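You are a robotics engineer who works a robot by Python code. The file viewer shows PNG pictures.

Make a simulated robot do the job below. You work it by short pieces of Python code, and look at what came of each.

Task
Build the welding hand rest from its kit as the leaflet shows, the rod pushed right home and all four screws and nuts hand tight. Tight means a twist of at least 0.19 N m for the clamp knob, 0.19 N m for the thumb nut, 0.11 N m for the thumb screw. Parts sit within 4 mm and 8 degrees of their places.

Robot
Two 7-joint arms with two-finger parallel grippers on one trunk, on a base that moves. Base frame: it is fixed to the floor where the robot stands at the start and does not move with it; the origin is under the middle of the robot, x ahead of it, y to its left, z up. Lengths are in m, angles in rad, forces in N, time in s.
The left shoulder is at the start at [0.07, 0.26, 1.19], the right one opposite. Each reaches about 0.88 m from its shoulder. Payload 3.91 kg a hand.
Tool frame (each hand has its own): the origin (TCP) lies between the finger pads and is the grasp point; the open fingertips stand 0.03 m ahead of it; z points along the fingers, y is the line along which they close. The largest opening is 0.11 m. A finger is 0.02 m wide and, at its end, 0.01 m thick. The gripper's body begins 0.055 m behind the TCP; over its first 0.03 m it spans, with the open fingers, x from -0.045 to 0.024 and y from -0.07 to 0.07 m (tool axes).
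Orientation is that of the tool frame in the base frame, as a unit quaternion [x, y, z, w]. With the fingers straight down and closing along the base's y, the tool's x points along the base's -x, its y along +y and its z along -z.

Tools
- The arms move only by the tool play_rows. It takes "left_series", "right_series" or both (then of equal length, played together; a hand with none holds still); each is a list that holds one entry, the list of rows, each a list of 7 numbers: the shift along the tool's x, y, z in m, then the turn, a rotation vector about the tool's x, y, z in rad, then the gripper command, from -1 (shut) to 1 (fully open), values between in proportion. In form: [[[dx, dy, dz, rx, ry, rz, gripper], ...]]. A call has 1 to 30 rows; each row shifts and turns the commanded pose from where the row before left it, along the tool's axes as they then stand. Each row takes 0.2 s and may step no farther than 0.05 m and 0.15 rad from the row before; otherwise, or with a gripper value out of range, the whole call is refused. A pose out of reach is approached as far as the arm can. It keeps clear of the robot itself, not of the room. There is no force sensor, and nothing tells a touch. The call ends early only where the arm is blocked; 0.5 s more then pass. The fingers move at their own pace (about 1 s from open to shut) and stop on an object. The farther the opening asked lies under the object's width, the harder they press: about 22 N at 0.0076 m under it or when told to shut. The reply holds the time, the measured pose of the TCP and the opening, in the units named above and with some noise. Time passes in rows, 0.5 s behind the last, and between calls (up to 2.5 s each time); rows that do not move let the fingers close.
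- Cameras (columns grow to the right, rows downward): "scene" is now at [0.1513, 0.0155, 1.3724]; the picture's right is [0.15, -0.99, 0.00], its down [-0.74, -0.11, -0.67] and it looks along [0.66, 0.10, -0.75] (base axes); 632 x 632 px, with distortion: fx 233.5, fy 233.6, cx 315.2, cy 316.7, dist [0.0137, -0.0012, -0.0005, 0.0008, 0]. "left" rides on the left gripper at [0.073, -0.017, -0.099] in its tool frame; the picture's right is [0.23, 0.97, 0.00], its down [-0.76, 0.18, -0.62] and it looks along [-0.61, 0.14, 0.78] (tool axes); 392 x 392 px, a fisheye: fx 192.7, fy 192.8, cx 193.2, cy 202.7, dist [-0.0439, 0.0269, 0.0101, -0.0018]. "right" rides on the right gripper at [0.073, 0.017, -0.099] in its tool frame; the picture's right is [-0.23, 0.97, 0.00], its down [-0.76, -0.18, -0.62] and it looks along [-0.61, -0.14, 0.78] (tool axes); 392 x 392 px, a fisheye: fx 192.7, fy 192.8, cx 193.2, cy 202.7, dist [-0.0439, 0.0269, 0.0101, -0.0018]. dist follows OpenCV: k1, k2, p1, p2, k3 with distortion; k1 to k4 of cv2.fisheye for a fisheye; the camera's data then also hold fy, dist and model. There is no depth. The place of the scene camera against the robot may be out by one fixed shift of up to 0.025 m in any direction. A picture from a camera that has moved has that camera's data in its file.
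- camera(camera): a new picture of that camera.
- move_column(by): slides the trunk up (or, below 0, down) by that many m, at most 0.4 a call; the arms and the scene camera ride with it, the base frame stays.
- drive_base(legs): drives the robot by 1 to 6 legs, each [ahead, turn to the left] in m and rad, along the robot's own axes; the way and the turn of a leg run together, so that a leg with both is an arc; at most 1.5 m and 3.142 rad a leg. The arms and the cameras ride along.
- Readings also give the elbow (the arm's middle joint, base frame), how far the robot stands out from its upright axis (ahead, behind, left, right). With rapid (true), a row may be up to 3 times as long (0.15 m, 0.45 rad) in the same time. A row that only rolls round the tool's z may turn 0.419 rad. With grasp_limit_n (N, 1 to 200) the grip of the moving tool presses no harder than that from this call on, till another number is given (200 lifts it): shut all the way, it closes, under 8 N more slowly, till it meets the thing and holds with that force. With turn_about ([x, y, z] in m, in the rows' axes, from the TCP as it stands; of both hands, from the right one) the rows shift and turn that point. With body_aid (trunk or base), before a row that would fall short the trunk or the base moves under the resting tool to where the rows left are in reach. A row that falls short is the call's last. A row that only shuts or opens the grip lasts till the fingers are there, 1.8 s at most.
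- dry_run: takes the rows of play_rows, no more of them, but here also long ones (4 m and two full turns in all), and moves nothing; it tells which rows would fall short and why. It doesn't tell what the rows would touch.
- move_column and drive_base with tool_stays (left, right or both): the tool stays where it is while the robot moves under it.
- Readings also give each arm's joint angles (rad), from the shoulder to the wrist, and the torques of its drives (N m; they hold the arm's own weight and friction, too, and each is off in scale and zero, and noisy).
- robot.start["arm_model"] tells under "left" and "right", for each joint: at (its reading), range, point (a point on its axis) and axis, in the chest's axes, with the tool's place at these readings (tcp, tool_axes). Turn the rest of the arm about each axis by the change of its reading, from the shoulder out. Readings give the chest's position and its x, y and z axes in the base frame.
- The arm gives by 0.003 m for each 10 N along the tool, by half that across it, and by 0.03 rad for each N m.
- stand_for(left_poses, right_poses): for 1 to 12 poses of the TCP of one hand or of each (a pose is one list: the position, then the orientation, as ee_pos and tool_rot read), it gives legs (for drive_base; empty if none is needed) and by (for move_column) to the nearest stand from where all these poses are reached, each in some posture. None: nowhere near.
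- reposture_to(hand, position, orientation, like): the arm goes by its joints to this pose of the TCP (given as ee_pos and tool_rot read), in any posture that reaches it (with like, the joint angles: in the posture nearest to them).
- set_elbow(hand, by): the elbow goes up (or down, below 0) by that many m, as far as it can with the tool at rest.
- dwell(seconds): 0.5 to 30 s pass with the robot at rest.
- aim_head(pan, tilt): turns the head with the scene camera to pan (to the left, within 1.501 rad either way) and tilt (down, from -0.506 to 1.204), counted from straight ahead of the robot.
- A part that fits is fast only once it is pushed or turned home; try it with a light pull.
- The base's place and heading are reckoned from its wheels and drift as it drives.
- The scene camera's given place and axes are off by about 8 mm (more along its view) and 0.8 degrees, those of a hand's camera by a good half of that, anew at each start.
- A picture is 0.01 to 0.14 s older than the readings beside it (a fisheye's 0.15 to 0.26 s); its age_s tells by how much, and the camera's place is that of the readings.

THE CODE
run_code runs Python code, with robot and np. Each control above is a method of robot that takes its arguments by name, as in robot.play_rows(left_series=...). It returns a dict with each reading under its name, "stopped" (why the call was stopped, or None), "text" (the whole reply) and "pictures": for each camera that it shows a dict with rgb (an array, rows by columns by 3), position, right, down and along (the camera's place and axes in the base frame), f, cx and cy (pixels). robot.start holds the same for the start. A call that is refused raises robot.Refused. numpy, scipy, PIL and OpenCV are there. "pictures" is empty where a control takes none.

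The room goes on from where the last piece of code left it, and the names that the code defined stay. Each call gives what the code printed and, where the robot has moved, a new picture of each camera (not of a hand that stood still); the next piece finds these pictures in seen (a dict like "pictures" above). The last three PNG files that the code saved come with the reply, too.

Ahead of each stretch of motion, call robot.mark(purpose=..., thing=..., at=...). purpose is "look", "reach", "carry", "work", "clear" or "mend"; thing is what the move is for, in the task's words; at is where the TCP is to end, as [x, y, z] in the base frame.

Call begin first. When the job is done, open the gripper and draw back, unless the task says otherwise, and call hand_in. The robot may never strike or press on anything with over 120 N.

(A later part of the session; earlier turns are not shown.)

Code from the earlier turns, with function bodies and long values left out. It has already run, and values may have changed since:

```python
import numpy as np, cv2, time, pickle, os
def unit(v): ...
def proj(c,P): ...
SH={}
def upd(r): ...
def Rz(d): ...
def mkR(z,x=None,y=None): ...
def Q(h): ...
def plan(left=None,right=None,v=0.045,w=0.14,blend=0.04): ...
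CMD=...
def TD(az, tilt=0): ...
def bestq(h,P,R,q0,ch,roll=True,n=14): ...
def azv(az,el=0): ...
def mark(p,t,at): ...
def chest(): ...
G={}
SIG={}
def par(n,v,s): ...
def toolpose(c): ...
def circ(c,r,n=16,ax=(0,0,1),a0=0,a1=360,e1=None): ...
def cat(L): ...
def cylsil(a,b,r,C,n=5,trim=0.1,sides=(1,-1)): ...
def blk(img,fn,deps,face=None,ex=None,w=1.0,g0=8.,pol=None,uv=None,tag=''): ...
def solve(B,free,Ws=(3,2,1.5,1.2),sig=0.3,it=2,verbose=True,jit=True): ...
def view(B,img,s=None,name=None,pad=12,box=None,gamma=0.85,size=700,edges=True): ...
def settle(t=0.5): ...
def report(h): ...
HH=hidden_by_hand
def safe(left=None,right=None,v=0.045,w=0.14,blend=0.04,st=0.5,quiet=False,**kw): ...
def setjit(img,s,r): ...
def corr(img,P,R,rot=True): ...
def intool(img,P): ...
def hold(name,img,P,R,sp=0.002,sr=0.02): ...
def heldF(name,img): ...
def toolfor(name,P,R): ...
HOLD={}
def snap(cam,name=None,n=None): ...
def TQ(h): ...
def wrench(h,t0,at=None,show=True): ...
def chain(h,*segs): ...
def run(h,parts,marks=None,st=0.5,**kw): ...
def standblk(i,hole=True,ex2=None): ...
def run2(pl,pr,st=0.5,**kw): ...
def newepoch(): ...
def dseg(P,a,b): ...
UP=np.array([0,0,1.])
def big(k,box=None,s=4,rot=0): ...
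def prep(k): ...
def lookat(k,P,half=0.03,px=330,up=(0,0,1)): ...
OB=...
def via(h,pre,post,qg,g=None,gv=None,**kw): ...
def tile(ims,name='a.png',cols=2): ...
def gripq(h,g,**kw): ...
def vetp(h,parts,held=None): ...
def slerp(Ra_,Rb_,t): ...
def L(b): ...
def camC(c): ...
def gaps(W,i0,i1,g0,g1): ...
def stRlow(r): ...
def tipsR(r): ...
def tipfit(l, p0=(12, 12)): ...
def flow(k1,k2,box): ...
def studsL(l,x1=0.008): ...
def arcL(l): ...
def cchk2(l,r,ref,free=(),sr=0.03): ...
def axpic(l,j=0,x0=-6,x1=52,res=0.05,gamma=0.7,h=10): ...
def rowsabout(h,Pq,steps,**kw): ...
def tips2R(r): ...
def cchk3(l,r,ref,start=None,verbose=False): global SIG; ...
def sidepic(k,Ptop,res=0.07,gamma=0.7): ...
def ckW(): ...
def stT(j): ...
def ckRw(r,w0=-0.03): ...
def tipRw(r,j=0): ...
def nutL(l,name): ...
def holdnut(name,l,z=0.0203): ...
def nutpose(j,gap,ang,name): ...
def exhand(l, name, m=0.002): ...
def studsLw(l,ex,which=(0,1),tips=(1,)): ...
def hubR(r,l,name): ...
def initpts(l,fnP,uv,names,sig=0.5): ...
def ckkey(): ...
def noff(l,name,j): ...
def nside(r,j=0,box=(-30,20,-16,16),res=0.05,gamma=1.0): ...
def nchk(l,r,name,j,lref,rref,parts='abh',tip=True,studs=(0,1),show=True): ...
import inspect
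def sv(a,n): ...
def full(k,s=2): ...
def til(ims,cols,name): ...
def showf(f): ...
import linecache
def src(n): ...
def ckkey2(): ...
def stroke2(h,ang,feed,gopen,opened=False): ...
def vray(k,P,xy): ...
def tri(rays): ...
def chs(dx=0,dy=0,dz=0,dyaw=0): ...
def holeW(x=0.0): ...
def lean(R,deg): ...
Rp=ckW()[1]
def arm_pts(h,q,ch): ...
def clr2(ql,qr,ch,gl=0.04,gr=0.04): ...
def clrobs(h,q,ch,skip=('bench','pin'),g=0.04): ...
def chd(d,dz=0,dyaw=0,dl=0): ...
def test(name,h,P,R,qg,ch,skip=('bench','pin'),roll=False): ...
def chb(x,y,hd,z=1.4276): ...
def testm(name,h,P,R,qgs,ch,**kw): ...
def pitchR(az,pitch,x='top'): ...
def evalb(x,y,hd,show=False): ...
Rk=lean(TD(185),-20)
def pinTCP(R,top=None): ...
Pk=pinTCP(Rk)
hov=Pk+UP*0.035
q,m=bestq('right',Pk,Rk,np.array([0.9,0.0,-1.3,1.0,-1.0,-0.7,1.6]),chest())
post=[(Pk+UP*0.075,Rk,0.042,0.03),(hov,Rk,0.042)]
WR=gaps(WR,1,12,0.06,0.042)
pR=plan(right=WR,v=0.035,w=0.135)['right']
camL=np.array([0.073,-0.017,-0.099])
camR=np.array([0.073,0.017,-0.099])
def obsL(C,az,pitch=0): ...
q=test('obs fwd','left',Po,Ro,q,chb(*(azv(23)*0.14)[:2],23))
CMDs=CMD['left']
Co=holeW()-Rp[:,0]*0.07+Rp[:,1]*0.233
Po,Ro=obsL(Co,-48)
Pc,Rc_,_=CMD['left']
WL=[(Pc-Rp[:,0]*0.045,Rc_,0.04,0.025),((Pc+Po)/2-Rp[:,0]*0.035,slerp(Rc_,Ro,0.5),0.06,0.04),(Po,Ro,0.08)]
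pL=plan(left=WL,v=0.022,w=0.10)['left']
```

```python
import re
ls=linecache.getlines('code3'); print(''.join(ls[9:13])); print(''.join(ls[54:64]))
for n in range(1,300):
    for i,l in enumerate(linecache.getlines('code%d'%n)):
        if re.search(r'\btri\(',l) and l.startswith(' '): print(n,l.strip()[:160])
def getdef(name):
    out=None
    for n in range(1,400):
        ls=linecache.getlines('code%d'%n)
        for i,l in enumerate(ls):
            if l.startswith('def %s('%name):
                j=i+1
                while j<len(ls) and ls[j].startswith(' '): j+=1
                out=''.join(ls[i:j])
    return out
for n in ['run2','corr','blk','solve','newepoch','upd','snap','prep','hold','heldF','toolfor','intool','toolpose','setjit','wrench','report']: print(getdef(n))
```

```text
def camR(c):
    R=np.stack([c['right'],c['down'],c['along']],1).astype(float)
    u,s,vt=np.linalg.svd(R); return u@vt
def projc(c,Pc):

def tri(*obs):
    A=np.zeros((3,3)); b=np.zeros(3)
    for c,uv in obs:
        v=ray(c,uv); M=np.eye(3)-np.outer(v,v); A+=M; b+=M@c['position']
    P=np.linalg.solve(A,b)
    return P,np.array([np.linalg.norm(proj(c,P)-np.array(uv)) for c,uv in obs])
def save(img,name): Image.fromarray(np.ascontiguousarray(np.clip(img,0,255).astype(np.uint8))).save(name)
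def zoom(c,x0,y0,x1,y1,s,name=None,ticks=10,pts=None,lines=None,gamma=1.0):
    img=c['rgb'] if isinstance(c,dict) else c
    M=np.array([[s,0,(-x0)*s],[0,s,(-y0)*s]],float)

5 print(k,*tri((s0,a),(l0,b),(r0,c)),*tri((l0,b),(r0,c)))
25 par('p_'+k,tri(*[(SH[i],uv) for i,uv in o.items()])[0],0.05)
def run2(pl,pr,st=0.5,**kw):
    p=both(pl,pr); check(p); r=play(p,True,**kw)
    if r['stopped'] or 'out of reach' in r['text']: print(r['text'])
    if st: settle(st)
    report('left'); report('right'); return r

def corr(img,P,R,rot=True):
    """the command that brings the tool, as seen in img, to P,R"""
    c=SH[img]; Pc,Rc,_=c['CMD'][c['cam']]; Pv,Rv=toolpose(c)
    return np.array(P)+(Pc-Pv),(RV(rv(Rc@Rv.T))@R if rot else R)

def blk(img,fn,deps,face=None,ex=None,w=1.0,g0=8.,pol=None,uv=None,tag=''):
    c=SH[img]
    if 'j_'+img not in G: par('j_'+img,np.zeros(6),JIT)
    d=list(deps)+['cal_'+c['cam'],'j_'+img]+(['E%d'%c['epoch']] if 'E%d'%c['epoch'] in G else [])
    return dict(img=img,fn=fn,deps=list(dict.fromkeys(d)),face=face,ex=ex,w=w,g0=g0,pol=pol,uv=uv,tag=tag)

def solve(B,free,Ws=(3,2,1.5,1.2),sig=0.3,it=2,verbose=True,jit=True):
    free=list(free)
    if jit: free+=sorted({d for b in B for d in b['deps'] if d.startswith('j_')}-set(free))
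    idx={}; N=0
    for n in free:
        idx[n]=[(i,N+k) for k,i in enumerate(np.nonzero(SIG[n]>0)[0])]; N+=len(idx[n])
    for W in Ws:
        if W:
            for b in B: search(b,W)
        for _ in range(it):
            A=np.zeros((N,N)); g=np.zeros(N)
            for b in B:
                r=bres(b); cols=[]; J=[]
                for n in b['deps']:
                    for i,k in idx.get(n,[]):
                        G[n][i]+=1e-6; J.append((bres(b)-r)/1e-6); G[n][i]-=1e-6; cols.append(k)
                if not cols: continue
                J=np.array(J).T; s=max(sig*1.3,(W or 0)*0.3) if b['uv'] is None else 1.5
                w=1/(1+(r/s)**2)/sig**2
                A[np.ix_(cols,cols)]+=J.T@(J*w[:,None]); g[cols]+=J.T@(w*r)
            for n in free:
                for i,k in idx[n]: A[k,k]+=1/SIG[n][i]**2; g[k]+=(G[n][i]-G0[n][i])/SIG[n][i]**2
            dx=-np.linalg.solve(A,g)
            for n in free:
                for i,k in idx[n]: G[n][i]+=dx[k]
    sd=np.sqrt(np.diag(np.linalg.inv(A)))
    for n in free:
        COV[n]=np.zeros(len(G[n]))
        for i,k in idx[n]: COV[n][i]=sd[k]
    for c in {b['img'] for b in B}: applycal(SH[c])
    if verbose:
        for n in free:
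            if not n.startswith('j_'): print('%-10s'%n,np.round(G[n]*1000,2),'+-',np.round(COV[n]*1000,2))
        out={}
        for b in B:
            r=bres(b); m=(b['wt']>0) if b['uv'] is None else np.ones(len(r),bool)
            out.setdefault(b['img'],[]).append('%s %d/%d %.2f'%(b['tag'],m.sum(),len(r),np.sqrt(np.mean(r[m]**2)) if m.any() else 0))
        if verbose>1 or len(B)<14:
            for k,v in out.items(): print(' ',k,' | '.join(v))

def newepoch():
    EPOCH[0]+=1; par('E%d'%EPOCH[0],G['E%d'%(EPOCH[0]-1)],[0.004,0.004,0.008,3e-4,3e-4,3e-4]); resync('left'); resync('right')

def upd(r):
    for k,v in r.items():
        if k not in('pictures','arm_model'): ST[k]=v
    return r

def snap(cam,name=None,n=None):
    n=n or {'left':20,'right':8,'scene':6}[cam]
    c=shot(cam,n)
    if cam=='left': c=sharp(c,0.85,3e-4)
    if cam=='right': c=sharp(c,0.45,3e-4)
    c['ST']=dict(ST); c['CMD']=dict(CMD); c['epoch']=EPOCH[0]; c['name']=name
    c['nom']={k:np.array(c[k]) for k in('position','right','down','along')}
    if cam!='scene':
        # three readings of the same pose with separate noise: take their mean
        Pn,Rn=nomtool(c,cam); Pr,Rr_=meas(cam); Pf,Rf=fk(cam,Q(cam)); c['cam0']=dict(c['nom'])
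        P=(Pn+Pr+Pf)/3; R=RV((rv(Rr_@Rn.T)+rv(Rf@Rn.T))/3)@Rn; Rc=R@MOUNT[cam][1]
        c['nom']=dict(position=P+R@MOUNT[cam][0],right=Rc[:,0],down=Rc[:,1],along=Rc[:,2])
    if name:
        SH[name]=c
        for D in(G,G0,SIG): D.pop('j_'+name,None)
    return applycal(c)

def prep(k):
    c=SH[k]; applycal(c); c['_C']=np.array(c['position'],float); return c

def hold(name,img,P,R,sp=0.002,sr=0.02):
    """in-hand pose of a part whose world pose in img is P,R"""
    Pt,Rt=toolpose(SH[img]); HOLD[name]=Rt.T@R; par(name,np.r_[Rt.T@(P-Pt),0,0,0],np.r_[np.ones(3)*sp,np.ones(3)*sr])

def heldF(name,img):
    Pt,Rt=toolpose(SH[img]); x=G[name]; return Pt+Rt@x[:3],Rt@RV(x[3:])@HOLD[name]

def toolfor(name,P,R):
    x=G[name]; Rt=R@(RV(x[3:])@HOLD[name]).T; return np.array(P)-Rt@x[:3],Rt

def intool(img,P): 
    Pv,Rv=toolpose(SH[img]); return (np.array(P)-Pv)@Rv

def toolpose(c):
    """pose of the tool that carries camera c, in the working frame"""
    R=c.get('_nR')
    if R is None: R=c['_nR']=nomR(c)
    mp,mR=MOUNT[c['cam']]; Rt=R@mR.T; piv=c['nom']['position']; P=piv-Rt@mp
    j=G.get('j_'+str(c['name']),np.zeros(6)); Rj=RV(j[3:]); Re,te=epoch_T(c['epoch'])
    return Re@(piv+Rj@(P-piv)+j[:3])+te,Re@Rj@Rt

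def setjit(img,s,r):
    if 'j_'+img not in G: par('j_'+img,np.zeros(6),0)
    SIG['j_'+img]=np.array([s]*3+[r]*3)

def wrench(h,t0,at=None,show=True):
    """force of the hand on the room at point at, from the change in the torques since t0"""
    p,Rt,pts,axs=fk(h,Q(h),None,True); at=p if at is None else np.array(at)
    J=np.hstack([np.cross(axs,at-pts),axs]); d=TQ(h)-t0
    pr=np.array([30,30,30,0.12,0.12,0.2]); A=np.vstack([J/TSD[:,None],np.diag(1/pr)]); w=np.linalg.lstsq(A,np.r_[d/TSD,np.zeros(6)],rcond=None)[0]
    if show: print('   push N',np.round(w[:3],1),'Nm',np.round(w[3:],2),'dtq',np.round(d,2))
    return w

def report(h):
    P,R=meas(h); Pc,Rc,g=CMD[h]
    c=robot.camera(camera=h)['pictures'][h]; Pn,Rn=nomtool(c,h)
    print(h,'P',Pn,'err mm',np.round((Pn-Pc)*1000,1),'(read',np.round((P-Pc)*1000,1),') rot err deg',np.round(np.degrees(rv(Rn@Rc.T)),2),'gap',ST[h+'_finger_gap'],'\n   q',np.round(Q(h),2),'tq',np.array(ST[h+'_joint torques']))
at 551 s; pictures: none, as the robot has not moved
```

```python
mountR=camR; mountL=camL
exec(''.join(linecache.getlines('code3')[9:12]))
snap('left','l167');snap('right','r167');snap('scene','s167')
report('left');report('right')
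print(getdef('puck_edges'));print(getdef('resync'));print(getdef('epoch_T'));print(getdef('standblk'));print(getdef('ckblk'))
til([big('r167',(140,80,250,190),7),big('l167',(110,110,240,230),7)],2,'a.png')
```

```text
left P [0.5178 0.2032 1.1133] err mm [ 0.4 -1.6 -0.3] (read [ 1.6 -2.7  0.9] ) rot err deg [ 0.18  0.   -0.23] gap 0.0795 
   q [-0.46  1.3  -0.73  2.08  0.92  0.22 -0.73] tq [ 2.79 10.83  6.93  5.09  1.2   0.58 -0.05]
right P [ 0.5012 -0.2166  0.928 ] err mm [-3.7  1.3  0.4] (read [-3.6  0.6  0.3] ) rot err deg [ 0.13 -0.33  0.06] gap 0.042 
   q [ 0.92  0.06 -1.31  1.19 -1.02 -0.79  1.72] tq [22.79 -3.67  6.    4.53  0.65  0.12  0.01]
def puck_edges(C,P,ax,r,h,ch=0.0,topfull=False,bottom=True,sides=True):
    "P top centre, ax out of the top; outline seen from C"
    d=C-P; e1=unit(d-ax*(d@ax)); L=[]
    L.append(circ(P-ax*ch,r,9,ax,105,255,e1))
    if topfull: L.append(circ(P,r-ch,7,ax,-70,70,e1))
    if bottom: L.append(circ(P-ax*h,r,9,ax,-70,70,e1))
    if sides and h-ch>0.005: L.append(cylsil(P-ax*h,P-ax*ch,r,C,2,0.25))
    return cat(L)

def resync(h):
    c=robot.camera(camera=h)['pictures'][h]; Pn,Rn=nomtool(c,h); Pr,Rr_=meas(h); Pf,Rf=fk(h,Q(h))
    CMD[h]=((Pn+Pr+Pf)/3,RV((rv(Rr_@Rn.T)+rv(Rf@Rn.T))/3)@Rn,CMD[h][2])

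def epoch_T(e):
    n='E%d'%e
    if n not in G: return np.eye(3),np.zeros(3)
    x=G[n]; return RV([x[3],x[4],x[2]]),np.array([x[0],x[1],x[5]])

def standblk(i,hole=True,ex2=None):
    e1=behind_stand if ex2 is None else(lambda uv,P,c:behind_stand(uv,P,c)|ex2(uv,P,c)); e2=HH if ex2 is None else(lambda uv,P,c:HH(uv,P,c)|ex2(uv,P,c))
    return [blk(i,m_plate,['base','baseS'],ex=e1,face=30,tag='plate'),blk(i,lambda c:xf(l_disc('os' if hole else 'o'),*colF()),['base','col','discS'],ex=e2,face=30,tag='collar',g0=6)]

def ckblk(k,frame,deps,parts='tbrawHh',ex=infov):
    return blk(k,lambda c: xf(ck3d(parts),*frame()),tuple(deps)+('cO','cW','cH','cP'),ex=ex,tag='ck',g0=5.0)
at 551 s; pictures: a.png
```

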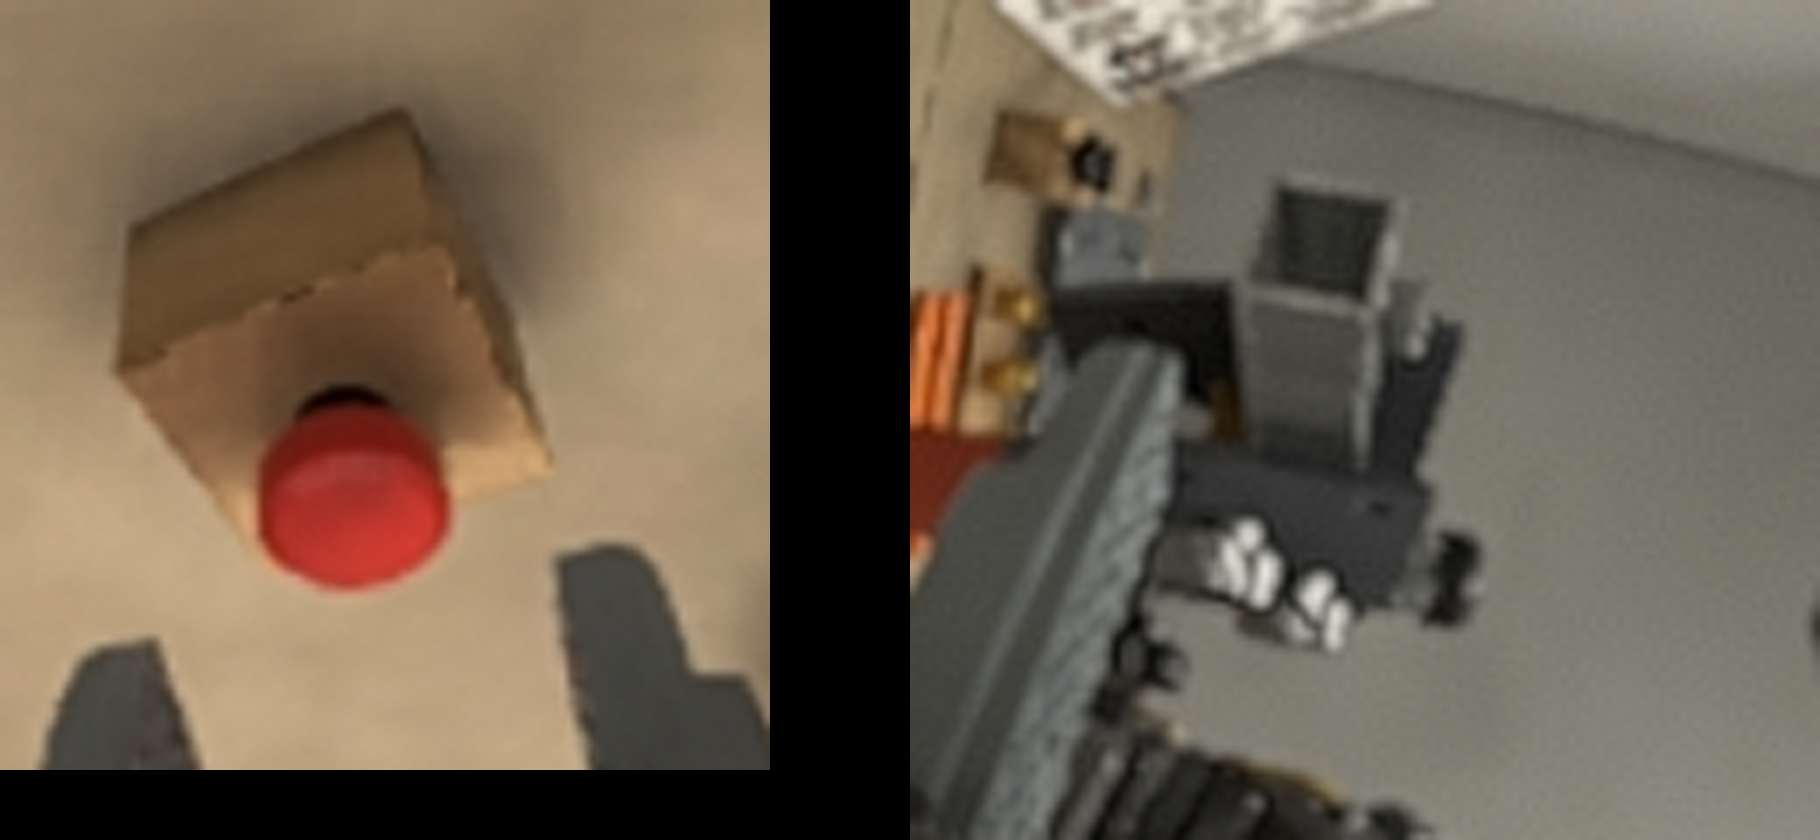

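```python
par('pinS',np.array([0.012,0.0125,0.002,0.0015]),np.array([0.001,0.0015,0.0005,0.0005]))
def knob_edges(C,P,ax,bottom=True):
    r,h,c1,c2=G['pinS']; d=C-P; e1=unit(d-ax*(d@ax)); el=np.degrees(np.arcsin(unit(d)@ax)); Ls=[]
    if el>45: Ls.append(circ(P-ax*c1,r,9,ax,105,255,e1))
    else: Ls.append(circ(P,r-c1,5,ax,145,215,e1))
    if bottom: Ls.append(circ(P-ax*(h-c2),r,9,ax,-70,70,e1) if el>45 else circ(P-ax*h,r-c2,5,ax,-35,35,e1))
    Ls.append(cylsil(P-ax*(h-c2),P-ax*c1,r,C,3,0.2))
    return cat(Ls)
def pinblk(k): return blk(k,lambda c:knob_edges(c['_C'],G['pin'],UP),['pin','pinS'],ex=HH,tag='pin')
setjit('r167',0.002,0.002)
Bs=L(standblk('r167',hole=False)); solve(Bs,[])
print(proj(prep('r167'),G['pin'][None]))
for k in ('r1','r2','r43'): setjit(k,0.0015,0.002)
B=L([pinblk(k) for k in ('r167','r43','r1','r2')])
solve(B+Bs,['pin','pinS'],jit=False)
print(G['j_r167'],intool('r167',G['pin']))
tile([view(B,'r167',box=(165,125,215,175),size=600),view(B,'r43',box=(290,35,345,90),size=600),view(B,'r1',box=(175,42,215,82),size=600),view(Bs,'r167',box=(240,55,392,207),size=600)],cols=3)
```

```text
r167 plate 32/56 0.18 | collar 21/28 0.29
[[190.0492 155.7257]]
pin        [ 512.42 -216.92  878.18] +- [0.08 0.08 0.1 ]
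pinS       [11.6  12.87  2.25  2.28] +- [0.06 0.13 0.19 0.22]
  r167 pin 24/24 0.33 | plate 32/56 0.18 | collar 21/28 0.29
  r43 pin 16/16 0.33
  r1 pin 16/16 0.59
  r2 pin 16/16 0.43
[-0.0017 -0.0019 -0.0004 -0.0024 -0.0011  0.002 ] [ 0.007  -0.0002  0.0506]
at 551 s; pictures: a.png
```

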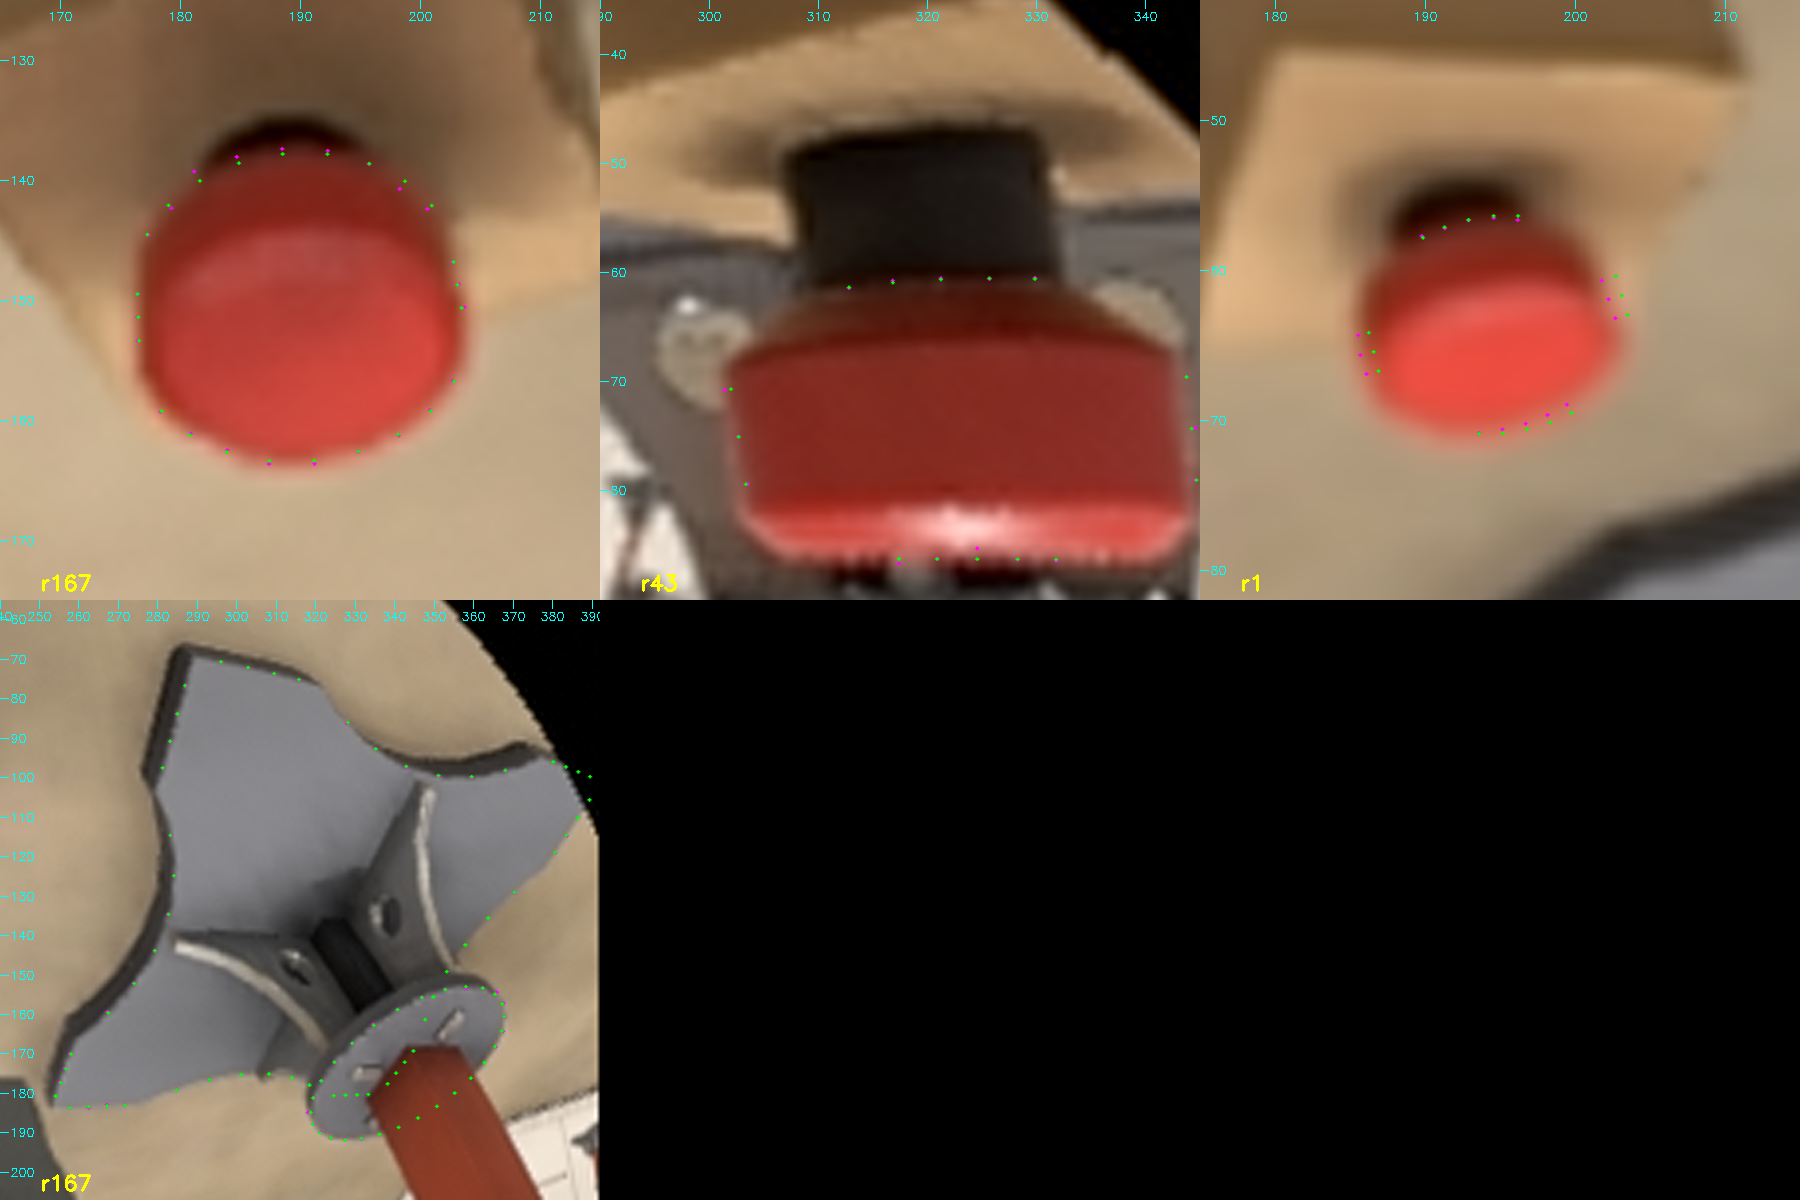

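```python
Pk=G['pin']-UP*0.0058-Rk[:,2]*0.0225
Pq,Rq=corr('r167',Pk,Rk); print(Pq-Pk)
mark('reach','lock pin',Pq)
safe(right=[(Pq,Rq,0.038)],v=0.02)
snap('right','r168')
setjit('r168',0.002,0.002)
B=L([pinblk('r168')]+standblk('r168',hole=False)); solve(B,[]); prep('r168')
print(G['j_r168'],intool('r168',G['pin']-UP*0.0058)*1000)
tile([view(B,'r168',box=(150,140,240,220),size=800)])
```

```text
[ 0.0034 -0.0002 -0.0004]
right P [ 0.5041 -0.2179  0.8921] err mm [-4.  -0.1 -1. ] (read [-3.8  0.1 -0.8] ) rot err deg [ 0.11 -0.41  0.24] gap 0.0382 
   q [ 0.88  0.04 -1.36  1.07 -0.88 -0.74  1.61] tq [21.81 -3.56  5.76  4.15  0.66  0.12 -0.08]
  r168 pin 16/16 0.22 | plate 29/56 0.29 | collar 14/28 0.20
[-0.0015 -0.0016 -0.0005 -0.0019  0.0006  0.0037] [-0.5995  0.3595 20.9676]
at 553 s; pictures: scene, right, a.png
```

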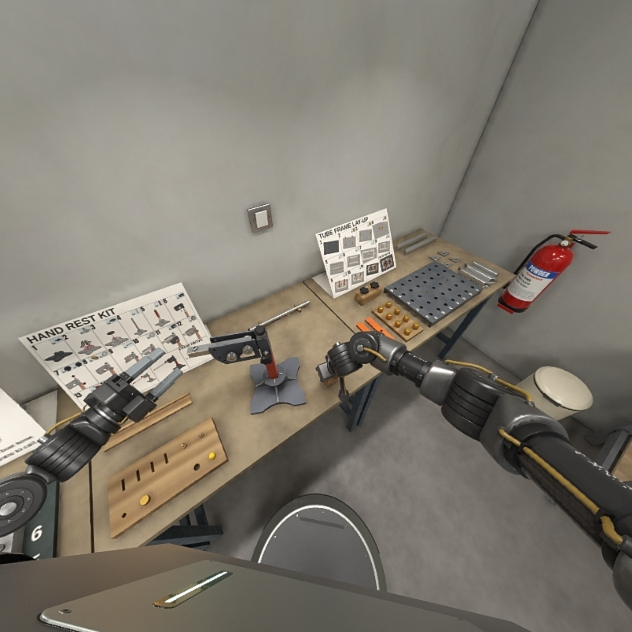

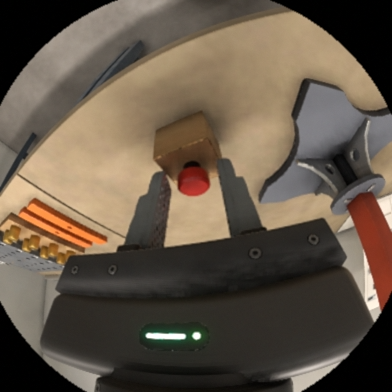

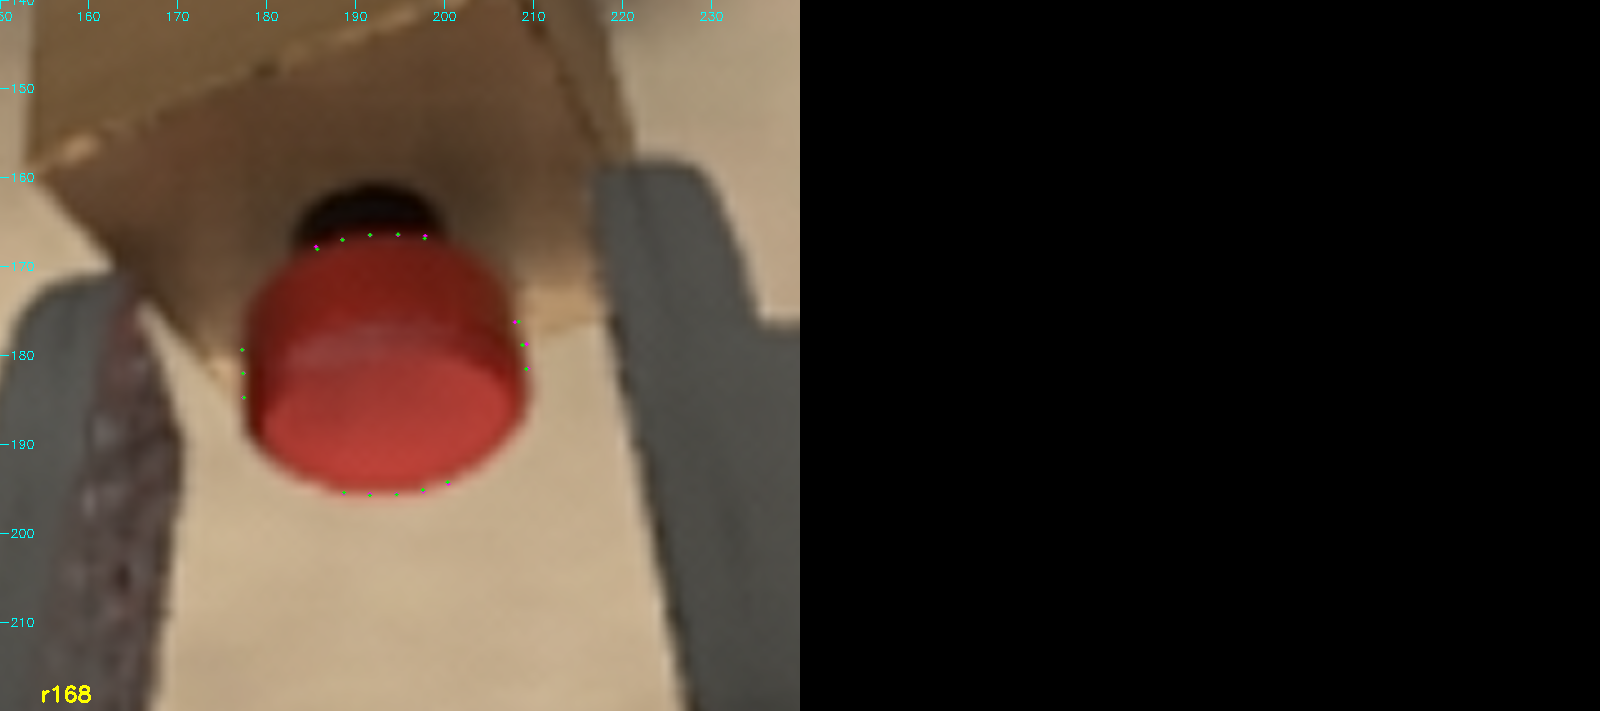

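```python
t0=TQ('right')
gripq('right',0.0); settle()
wrench('right',t0); report('right')
snap('right','r169'); setjit('r169',0.002,0.002); G['j_r169']=G['j_r168'].copy()
B=L([pinblk('r169')]+standblk('r169',hole=False)); solve(B,[]); prep('r169')
print(intool('r169',G['pin']-UP*0.0058)*1000)
Pv,Rv=toolpose(SH['r169'])
Rpin=mkR(-UP,x=Rv[:,0]); hold('hpin','r169',G['pin'],Rpin,sp=0.001,sr=0.02); print(G['hpin'],HOLD['hpin'])
LP=0.058
def pinpose(gap,db=0,dz=0):
    Rc=ckW()[1]; return toolfor('hpin',holeW()+Rc@np.array([-gap-LP,db,dz]),mkR(Rc[:,0],x=-Rc[:,1]))
Ps,Rs=pinpose(0.05); print(Ps,Rs[:,2])
hd0=np.degrees(np.arctan2(chest()[1][1,0],chest()[1][0,0])); TURN=23-hd0; c0=chest()[0]*[1,1,0]; print(hd0,TURN)
Pcar=c0+Rz(-TURN)@(Ps-c0); Rcar=Rz(-TURN)@Rs
q,m=bestq('right',Pcar,Rcar,np.array([-0.1,0,-0.9,2.0,1.06,-0.1,-1.9]),chest(),roll=False); print(Pcar,Rcar[:,2],q,m)
tile([view(B,'r169',box=(150,140,240,220),size=700)])
```

```text
push N [-0.2  0.5  0. ] Nm [ 0.01  0.01 -0.08] dtq [ 0.27 -0.75 -0.06 -0.03  0.02  0.08  0.08]
right P [ 0.5051 -0.2183  0.8914] err mm [-3.1 -0.5 -1.7] (read [-2.8 -0.1 -0.2] ) rot err deg [ 0.11 -0.47  0.32] gap 0.0226 
   q [ 0.89  0.04 -1.35  1.07 -0.89 -0.74  1.61] tq [22.08 -4.31  5.7   4.12  0.68  0.2   0.  ]
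  r169 pin 10/16 0.28 | plate 30/56 0.26 | collar 14/28 0.31
[-0.062   0.0796 21.4846]
[-0.0021  0.0001  0.016   0.      0.      0.    ] [[ 0.9389 -0.      0.3443]
 [-0.      1.      0.0001]
 [-0.3443 -0.0001  0.9389]]
[0.4282 0.0935 1.1   ] [ 0.9697  0.2443 -0.0039]
-25.86042036277666 48.860420362776665
[ 0.351  -0.2609  1.1   ] [ 0.822  -0.5695 -0.0039] [-0.1594 -0.0361 -0.9582  1.9943  1.0855 -0.0365 -1.9726] 0.36535294840047144
at 554 s; pictures: scene, right, a.png
```

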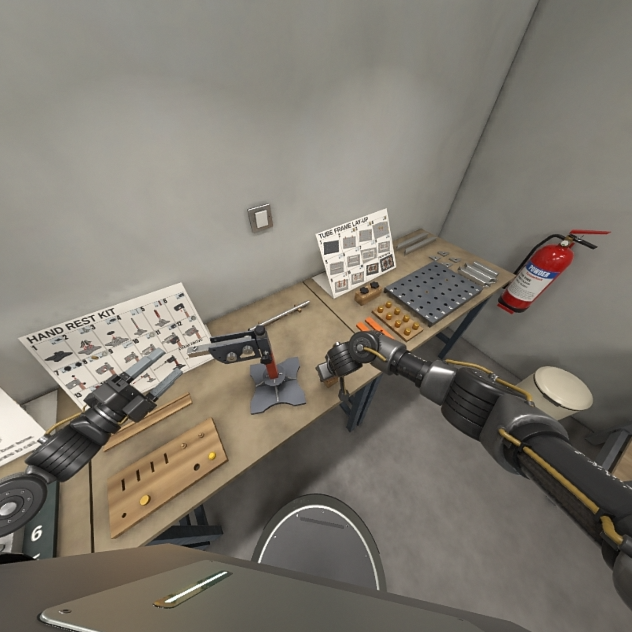

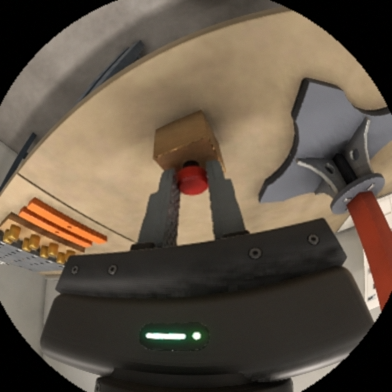

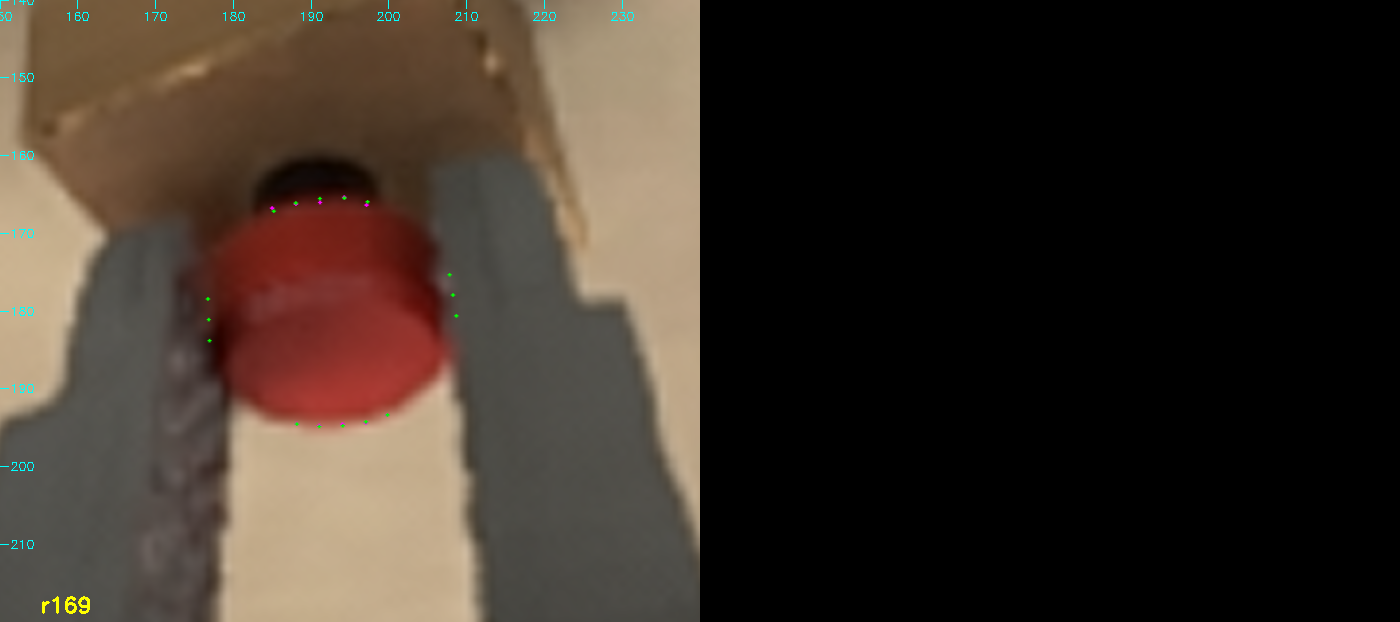

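```python
Pc,Rc_,_=CMD['right']
heldp=np.array([G['hpin'][:3]+HOLD['hpin'][:,2]*s for s in (0.03,0.06)])
pre=[(Pc+UP*0.052,Rc_,0.0,0.012)]
post=[(Pcar,Rcar,0.0)]
W=via('right',pre,post,q,g=0.025,need=0.05,held=heldp,init=[(0.47,-0.24,1.0),(0.40,-0.26,1.07)])
parts=chain('right',(W[:1],dict(v=0.016,w=0.135)),(W[1:],dict(v=0.04,w=0.135)))
vetp('right',parts,heldp)
for p in sum([list(p) for p in parts],[])[:10]: print(np.round(p[0]-Pc,4))
```

```text
[ 0.93  0.04 -1.26  1.17 -1.1  -0.8   1.75] m 0.37 clr -0.014 [ 0.508 -0.218  0.945] [ 0.34  0.03 -0.94]
   [ 0.81  0.15 -1.17  1.45 -0.86 -1.01  1.33] m 0.55 clr 0.029 [ 0.513 -0.226  0.977] [ 0.54  0.   -0.84]
   [ 0.69  0.25 -1.09  1.68 -0.58 -1.16  0.88] m 0.65 clr 0.071 [ 0.498 -0.241  1.012] [ 0.67 -0.04 -0.74]
   [ 0.54  0.31 -1.04  1.85 -0.23 -1.18  0.36] m 0.66 clr 0.095 [ 0.473 -0.246  1.032] [ 0.74 -0.02 -0.67]
   [ 0.37  0.33 -1.02  1.95  0.18 -1.06 -0.21] m 0.57 clr 0.110 [ 0.452 -0.247  1.04 ] [ 0.82  0.01 -0.57]
   [ 0.21  0.3  -1.01  1.98  0.56 -0.85 -0.77] m 0.53 clr 0.127 [ 0.431 -0.256  1.045] [ 0.91 -0.06 -0.42]
   [ 0.07  0.22 -1.    2.    0.83 -0.59 -1.25] m 0.52 clr 0.124 [ 0.407 -0.265  1.056] [ 0.94 -0.21 -0.27]
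   [-0.05  0.1  -0.98  2.    0.99 -0.32 -1.63] m 0.48 clr 0.117 [ 0.381 -0.264  1.076] [ 0.92 -0.38 -0.12]
   [-0.16 -0.04 -0.96  1.99  1.09 -0.04 -1.97] m 0.37 clr 0.121 [ 0.351 -0.261  1.1  ] [ 0.82 -0.57 -0.  ]
22 rows dry ok | end [ 0.05  0.07 -1.25  1.96  1.44 -0.12 -1.92] min margin 0.03 clr [-0.04 -0.02 -0.02 -0.02 -0.01 -0.01  0.01  0.03  0.05  0.07  0.09  0.1   0.11  0.13  0.13  0.13  0.14  0.14  0.13  0.12  0.12  0.12]
[0.     0.     0.0062]
[0.     0.     0.0198]
[0.     0.     0.0335]
[0.     0.     0.0472]
[0.    0.    0.052]
[ 0.0019 -0.0006  0.057 ]
[ 0.005  -0.0019  0.066 ]
[ 0.0053 -0.0071  0.0817]
[ 0.0003 -0.0151  0.1007]
[-0.0124 -0.024   0.1209]
at 554 s; pictures: scene
```

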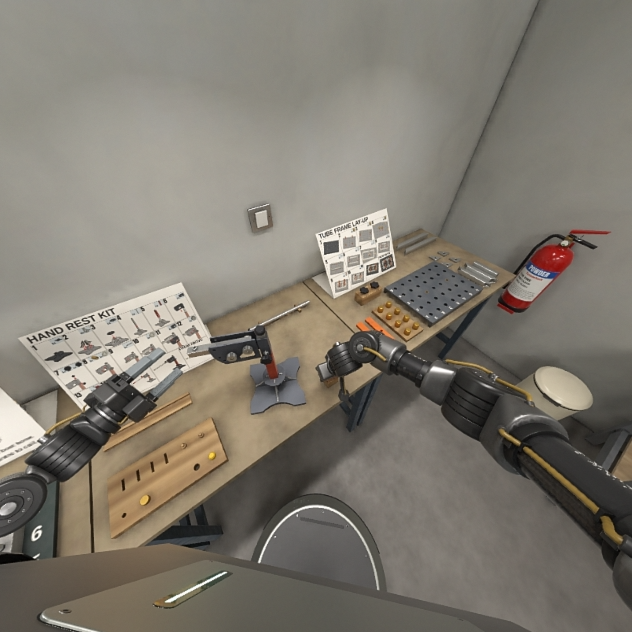

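```python
run('right',parts,{0:('carry','lock pin',Pcar)})
snap('right','r170');snap('scene','s170')
til([big('r170',(140,100,250,210),7),lookat('s170',G['pin'],0.06,500)],2,'a.png')
```

```text
right P [ 0.351  -0.2613  1.0989] err mm [ 0.1 -0.5 -1.1] (read [-1.7 -0.8 -1.5] ) rot err deg [0.23 0.07 0.29] gap 0.0226 
   q [ 0.06  0.08 -1.26  1.97  1.45 -0.13 -1.92] tq [ 6.73 -5.52  0.54  6.34 -0.67  1.16  0.01]
at 560 s; pictures: scene, right, a.png
```

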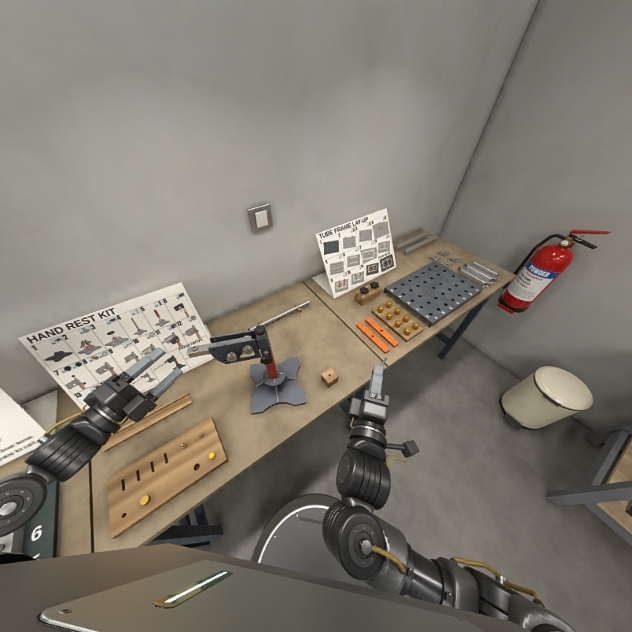

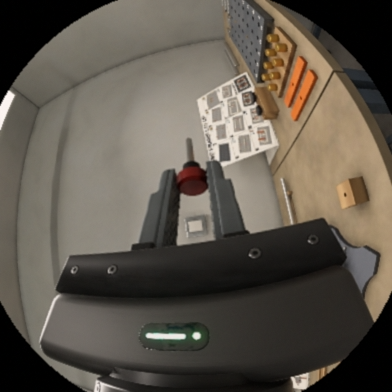

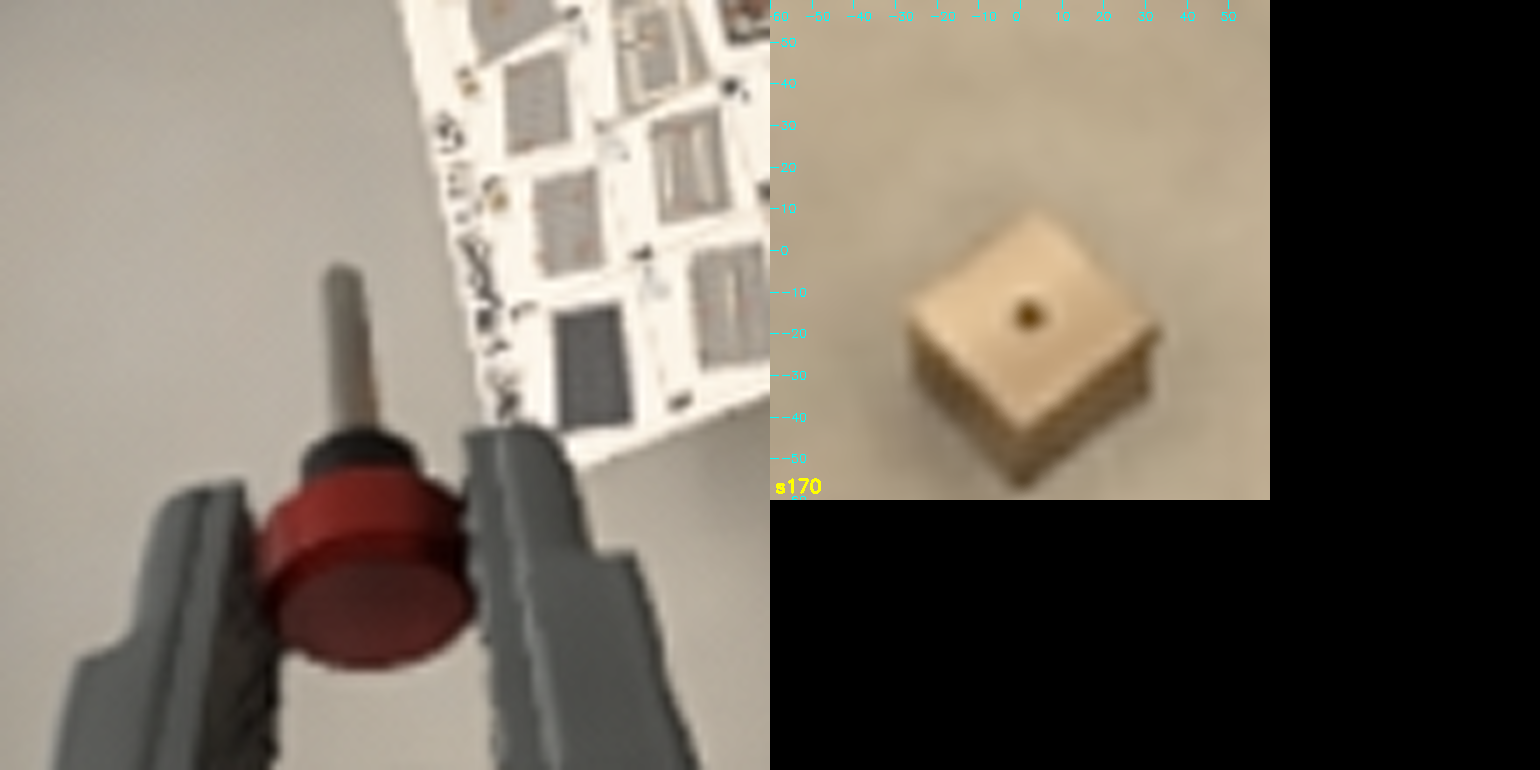

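```python
par('shS',np.array([0.003,0.058,0.001]),np.array([0.0002,0.004,0.0003]))
def shank_edges(C,P,a,s0=0.028,tip=True):
    r,Lh,ch=G['shS']; E=[cylsil(P+a*s0,P+a*(Lh-0.003),r,C,n=8,trim=0.02)]
    if tip:
        T=P+a*Lh; e1=unit((T-C)-a*((T-C)@a)); e2=np.cross(a,e1); th=np.radians(np.linspace(-35,35,5)); sg=-1 if (T-C)@a>0 else 1
        E.append((T-a*ch*0.6+sg*(r-0.4*ch)*(np.outer(np.cos(th),e1)+np.outer(np.sin(th),e2)),np.outer(-np.sin(th),e1)+np.outer(np.cos(th),e2)))
    return cat(E)
def pinR(r,shank=True):
    def fn(c):
        P,R=heldF('hpin',r); a=R[:,2]; C=camC(c); rr,h,c1,c2=G['pinS']; d=C-P; e1=unit(d-a*(d@a))
        E=[circ(P,rr-c1,5,-a,145,215,e1),circ(P+a*h,rr-c2,5,-a,-35,35,e1)]
        if shank: E.append(shank_edges(C,P,a))
        return cat(E)
    return blk(r,fn,('hpin','shS'),tag='pin',g0=4.0)
P,R=heldF('hpin','r170'); c=prep('r170')
for s in (0.05,0.055,0.058,0.062): print(s,proj(c,(P+R[:,2]*s)[None]))
SIG['hpin']=np.array([0.0005,0.0004,0.0005,0.02,0.01,1e-4])
G['shS'][1]=0.055
B=[pinR('r170')]; solve(B,['hpin','shS'],jit=False)
tile([view(B,'r170',box=(165,128,220,200),size=800)])
```

```text
0.05 [[188.696  142.1825]]
0.055 [[188.3399 138.6965]]
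0.058 [[188.1337 136.6795]]
0.062 [[187.867  134.0733]]
hpin       [-2.44 -0.2  15.74 -5.19 -3.22  0.  ] +- [0.24 0.22 0.38 6.01 9.38 0.1 ]
shS        [ 2.67 55.59  1.01] +- [0.07 0.73 0.3 ]
  r170 pin 31/31 0.19
at 560 s; pictures: a.png
```

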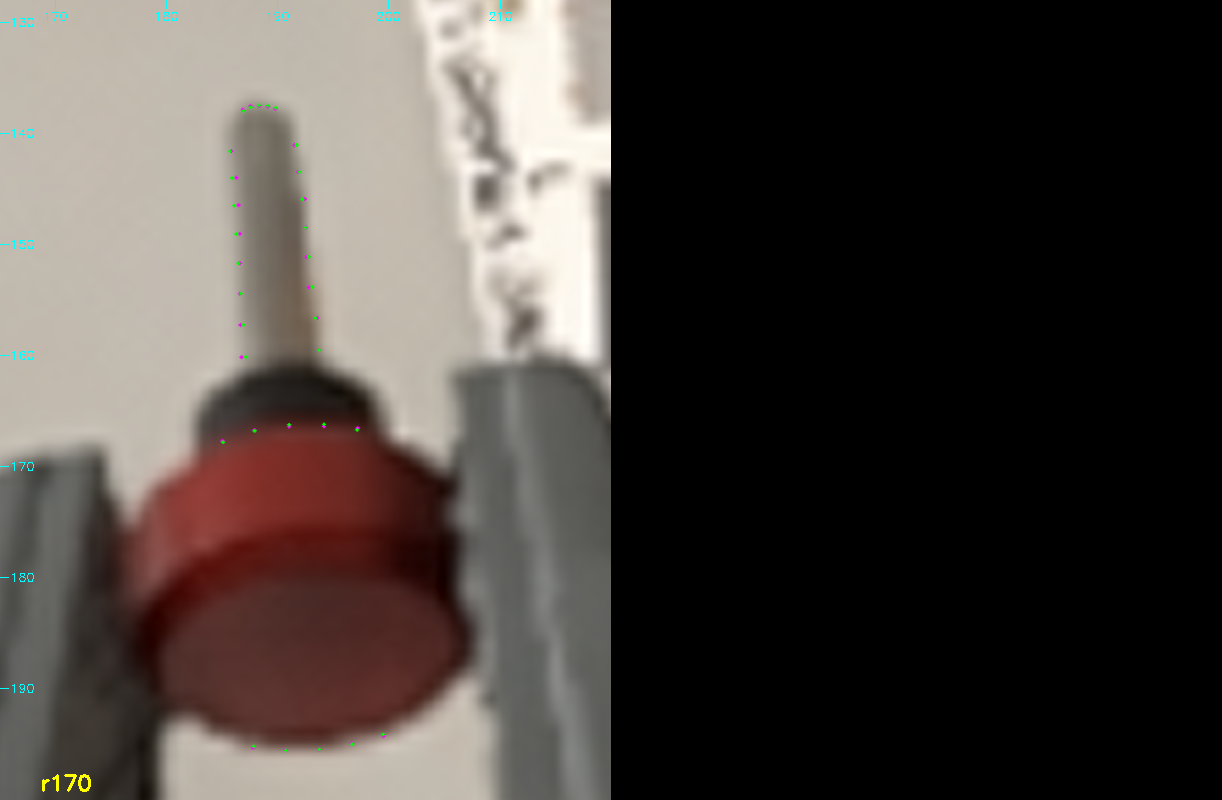

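```python
LP=0.0556
mark('carry','lock pin',Ps)
r=robot.drive_base(legs=[[0.0,float(np.radians(TURN))]],tool_stays='left'); upd(r)
print(r['stopped']); print(r['text'][:1500])
settle(); newepoch()
snap('left','l171');snap('right','r171');snap('scene','s171')
report('left');report('right'); print(chest())
til([big('l171',(110,110,240,240),6),big('r171',(110,50,290,200),5)],2,'a.png')
```

```text
None
clock: 568.2
left_ee_pos: [0.5192, 0.2025, 1.1146]
left_tool_rot: [0.661, 0.255, 0.257, 0.658]
left_finger_gap: 0.0795
left_joint angles: [0.658, 0.443, -1.063, 1.566, -0.241, 0.227, -0.829]
left_joint torques: [20.9, 1.77, 10.04, 7.04, 1.08, 0.63, -0.05]
left_elbow: [0.1148, 0.4863, 1.148]
right_ee_pos: [0.4283, 0.0935, 1.099]
right_tool_rot: [0.562, -0.431, 0.434, -0.557]
right_finger_gap: 0.0226
right_joint angles: [0.051, 0.073, -1.253, 1.972, 1.438, -0.124, -1.915]
right_joint torques: [7.28, -5.1, 0.45, 6.12, -0.78, 1.11, 0.02]
right_elbow: [0.1931, -0.198, 1.0404]
trunk travel left (down, up): [-0.93, 0.01]
robot x, y, heading: [-0.0005, -0.0, 0.407]
stands out: [0.615, 0.284, 0.479, 0.333]
chest position: [0.0008, 0.0006, 1.4191]
chest axes: [[0.9193, 0.3935, -0.0001], [-0.3935, 0.9193, 0.0001], [0.0001, 0.0, 1.0]]
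head pan, tilt: [0.15, 0.843]
left P [0.5187 0.205  1.1134] err mm [-0.6  1.4 -0.3] (read [-0.2 -1.1  1.1] ) rot err deg [-0.01  0.03 -0.04] gap 0.0795 
   q [ 0.66  0.44 -1.06  1.57 -0.24  0.23 -0.83] tq [20.47  1.82 10.    6.8   1.08  0.63 -0.01]
right P [0.4282 0.0934 1.0986] err mm [-0.4  0.  -0.4] (read [-0.2  0.2  0.2] ) rot err deg [ 0.01 -0.03 -0.07] gap 0.0226 
   q [ 0.05  0.07 -1.25  1.97  1.44 -0.12 -1.92] tq [ 6.77 -5.01  0.41  6.4  -0.65  1.19 -0.04]
(array([0.0008, 0.0007, 1.4191]), array([[ 0.9195, -0.3932,  0.0001],
       [ 0.3932,  0.9195,  0.0001],
       [-0.0001,  0.    ,  1.    ]]))
at 569 s; pictures: scene, right, a.png
```

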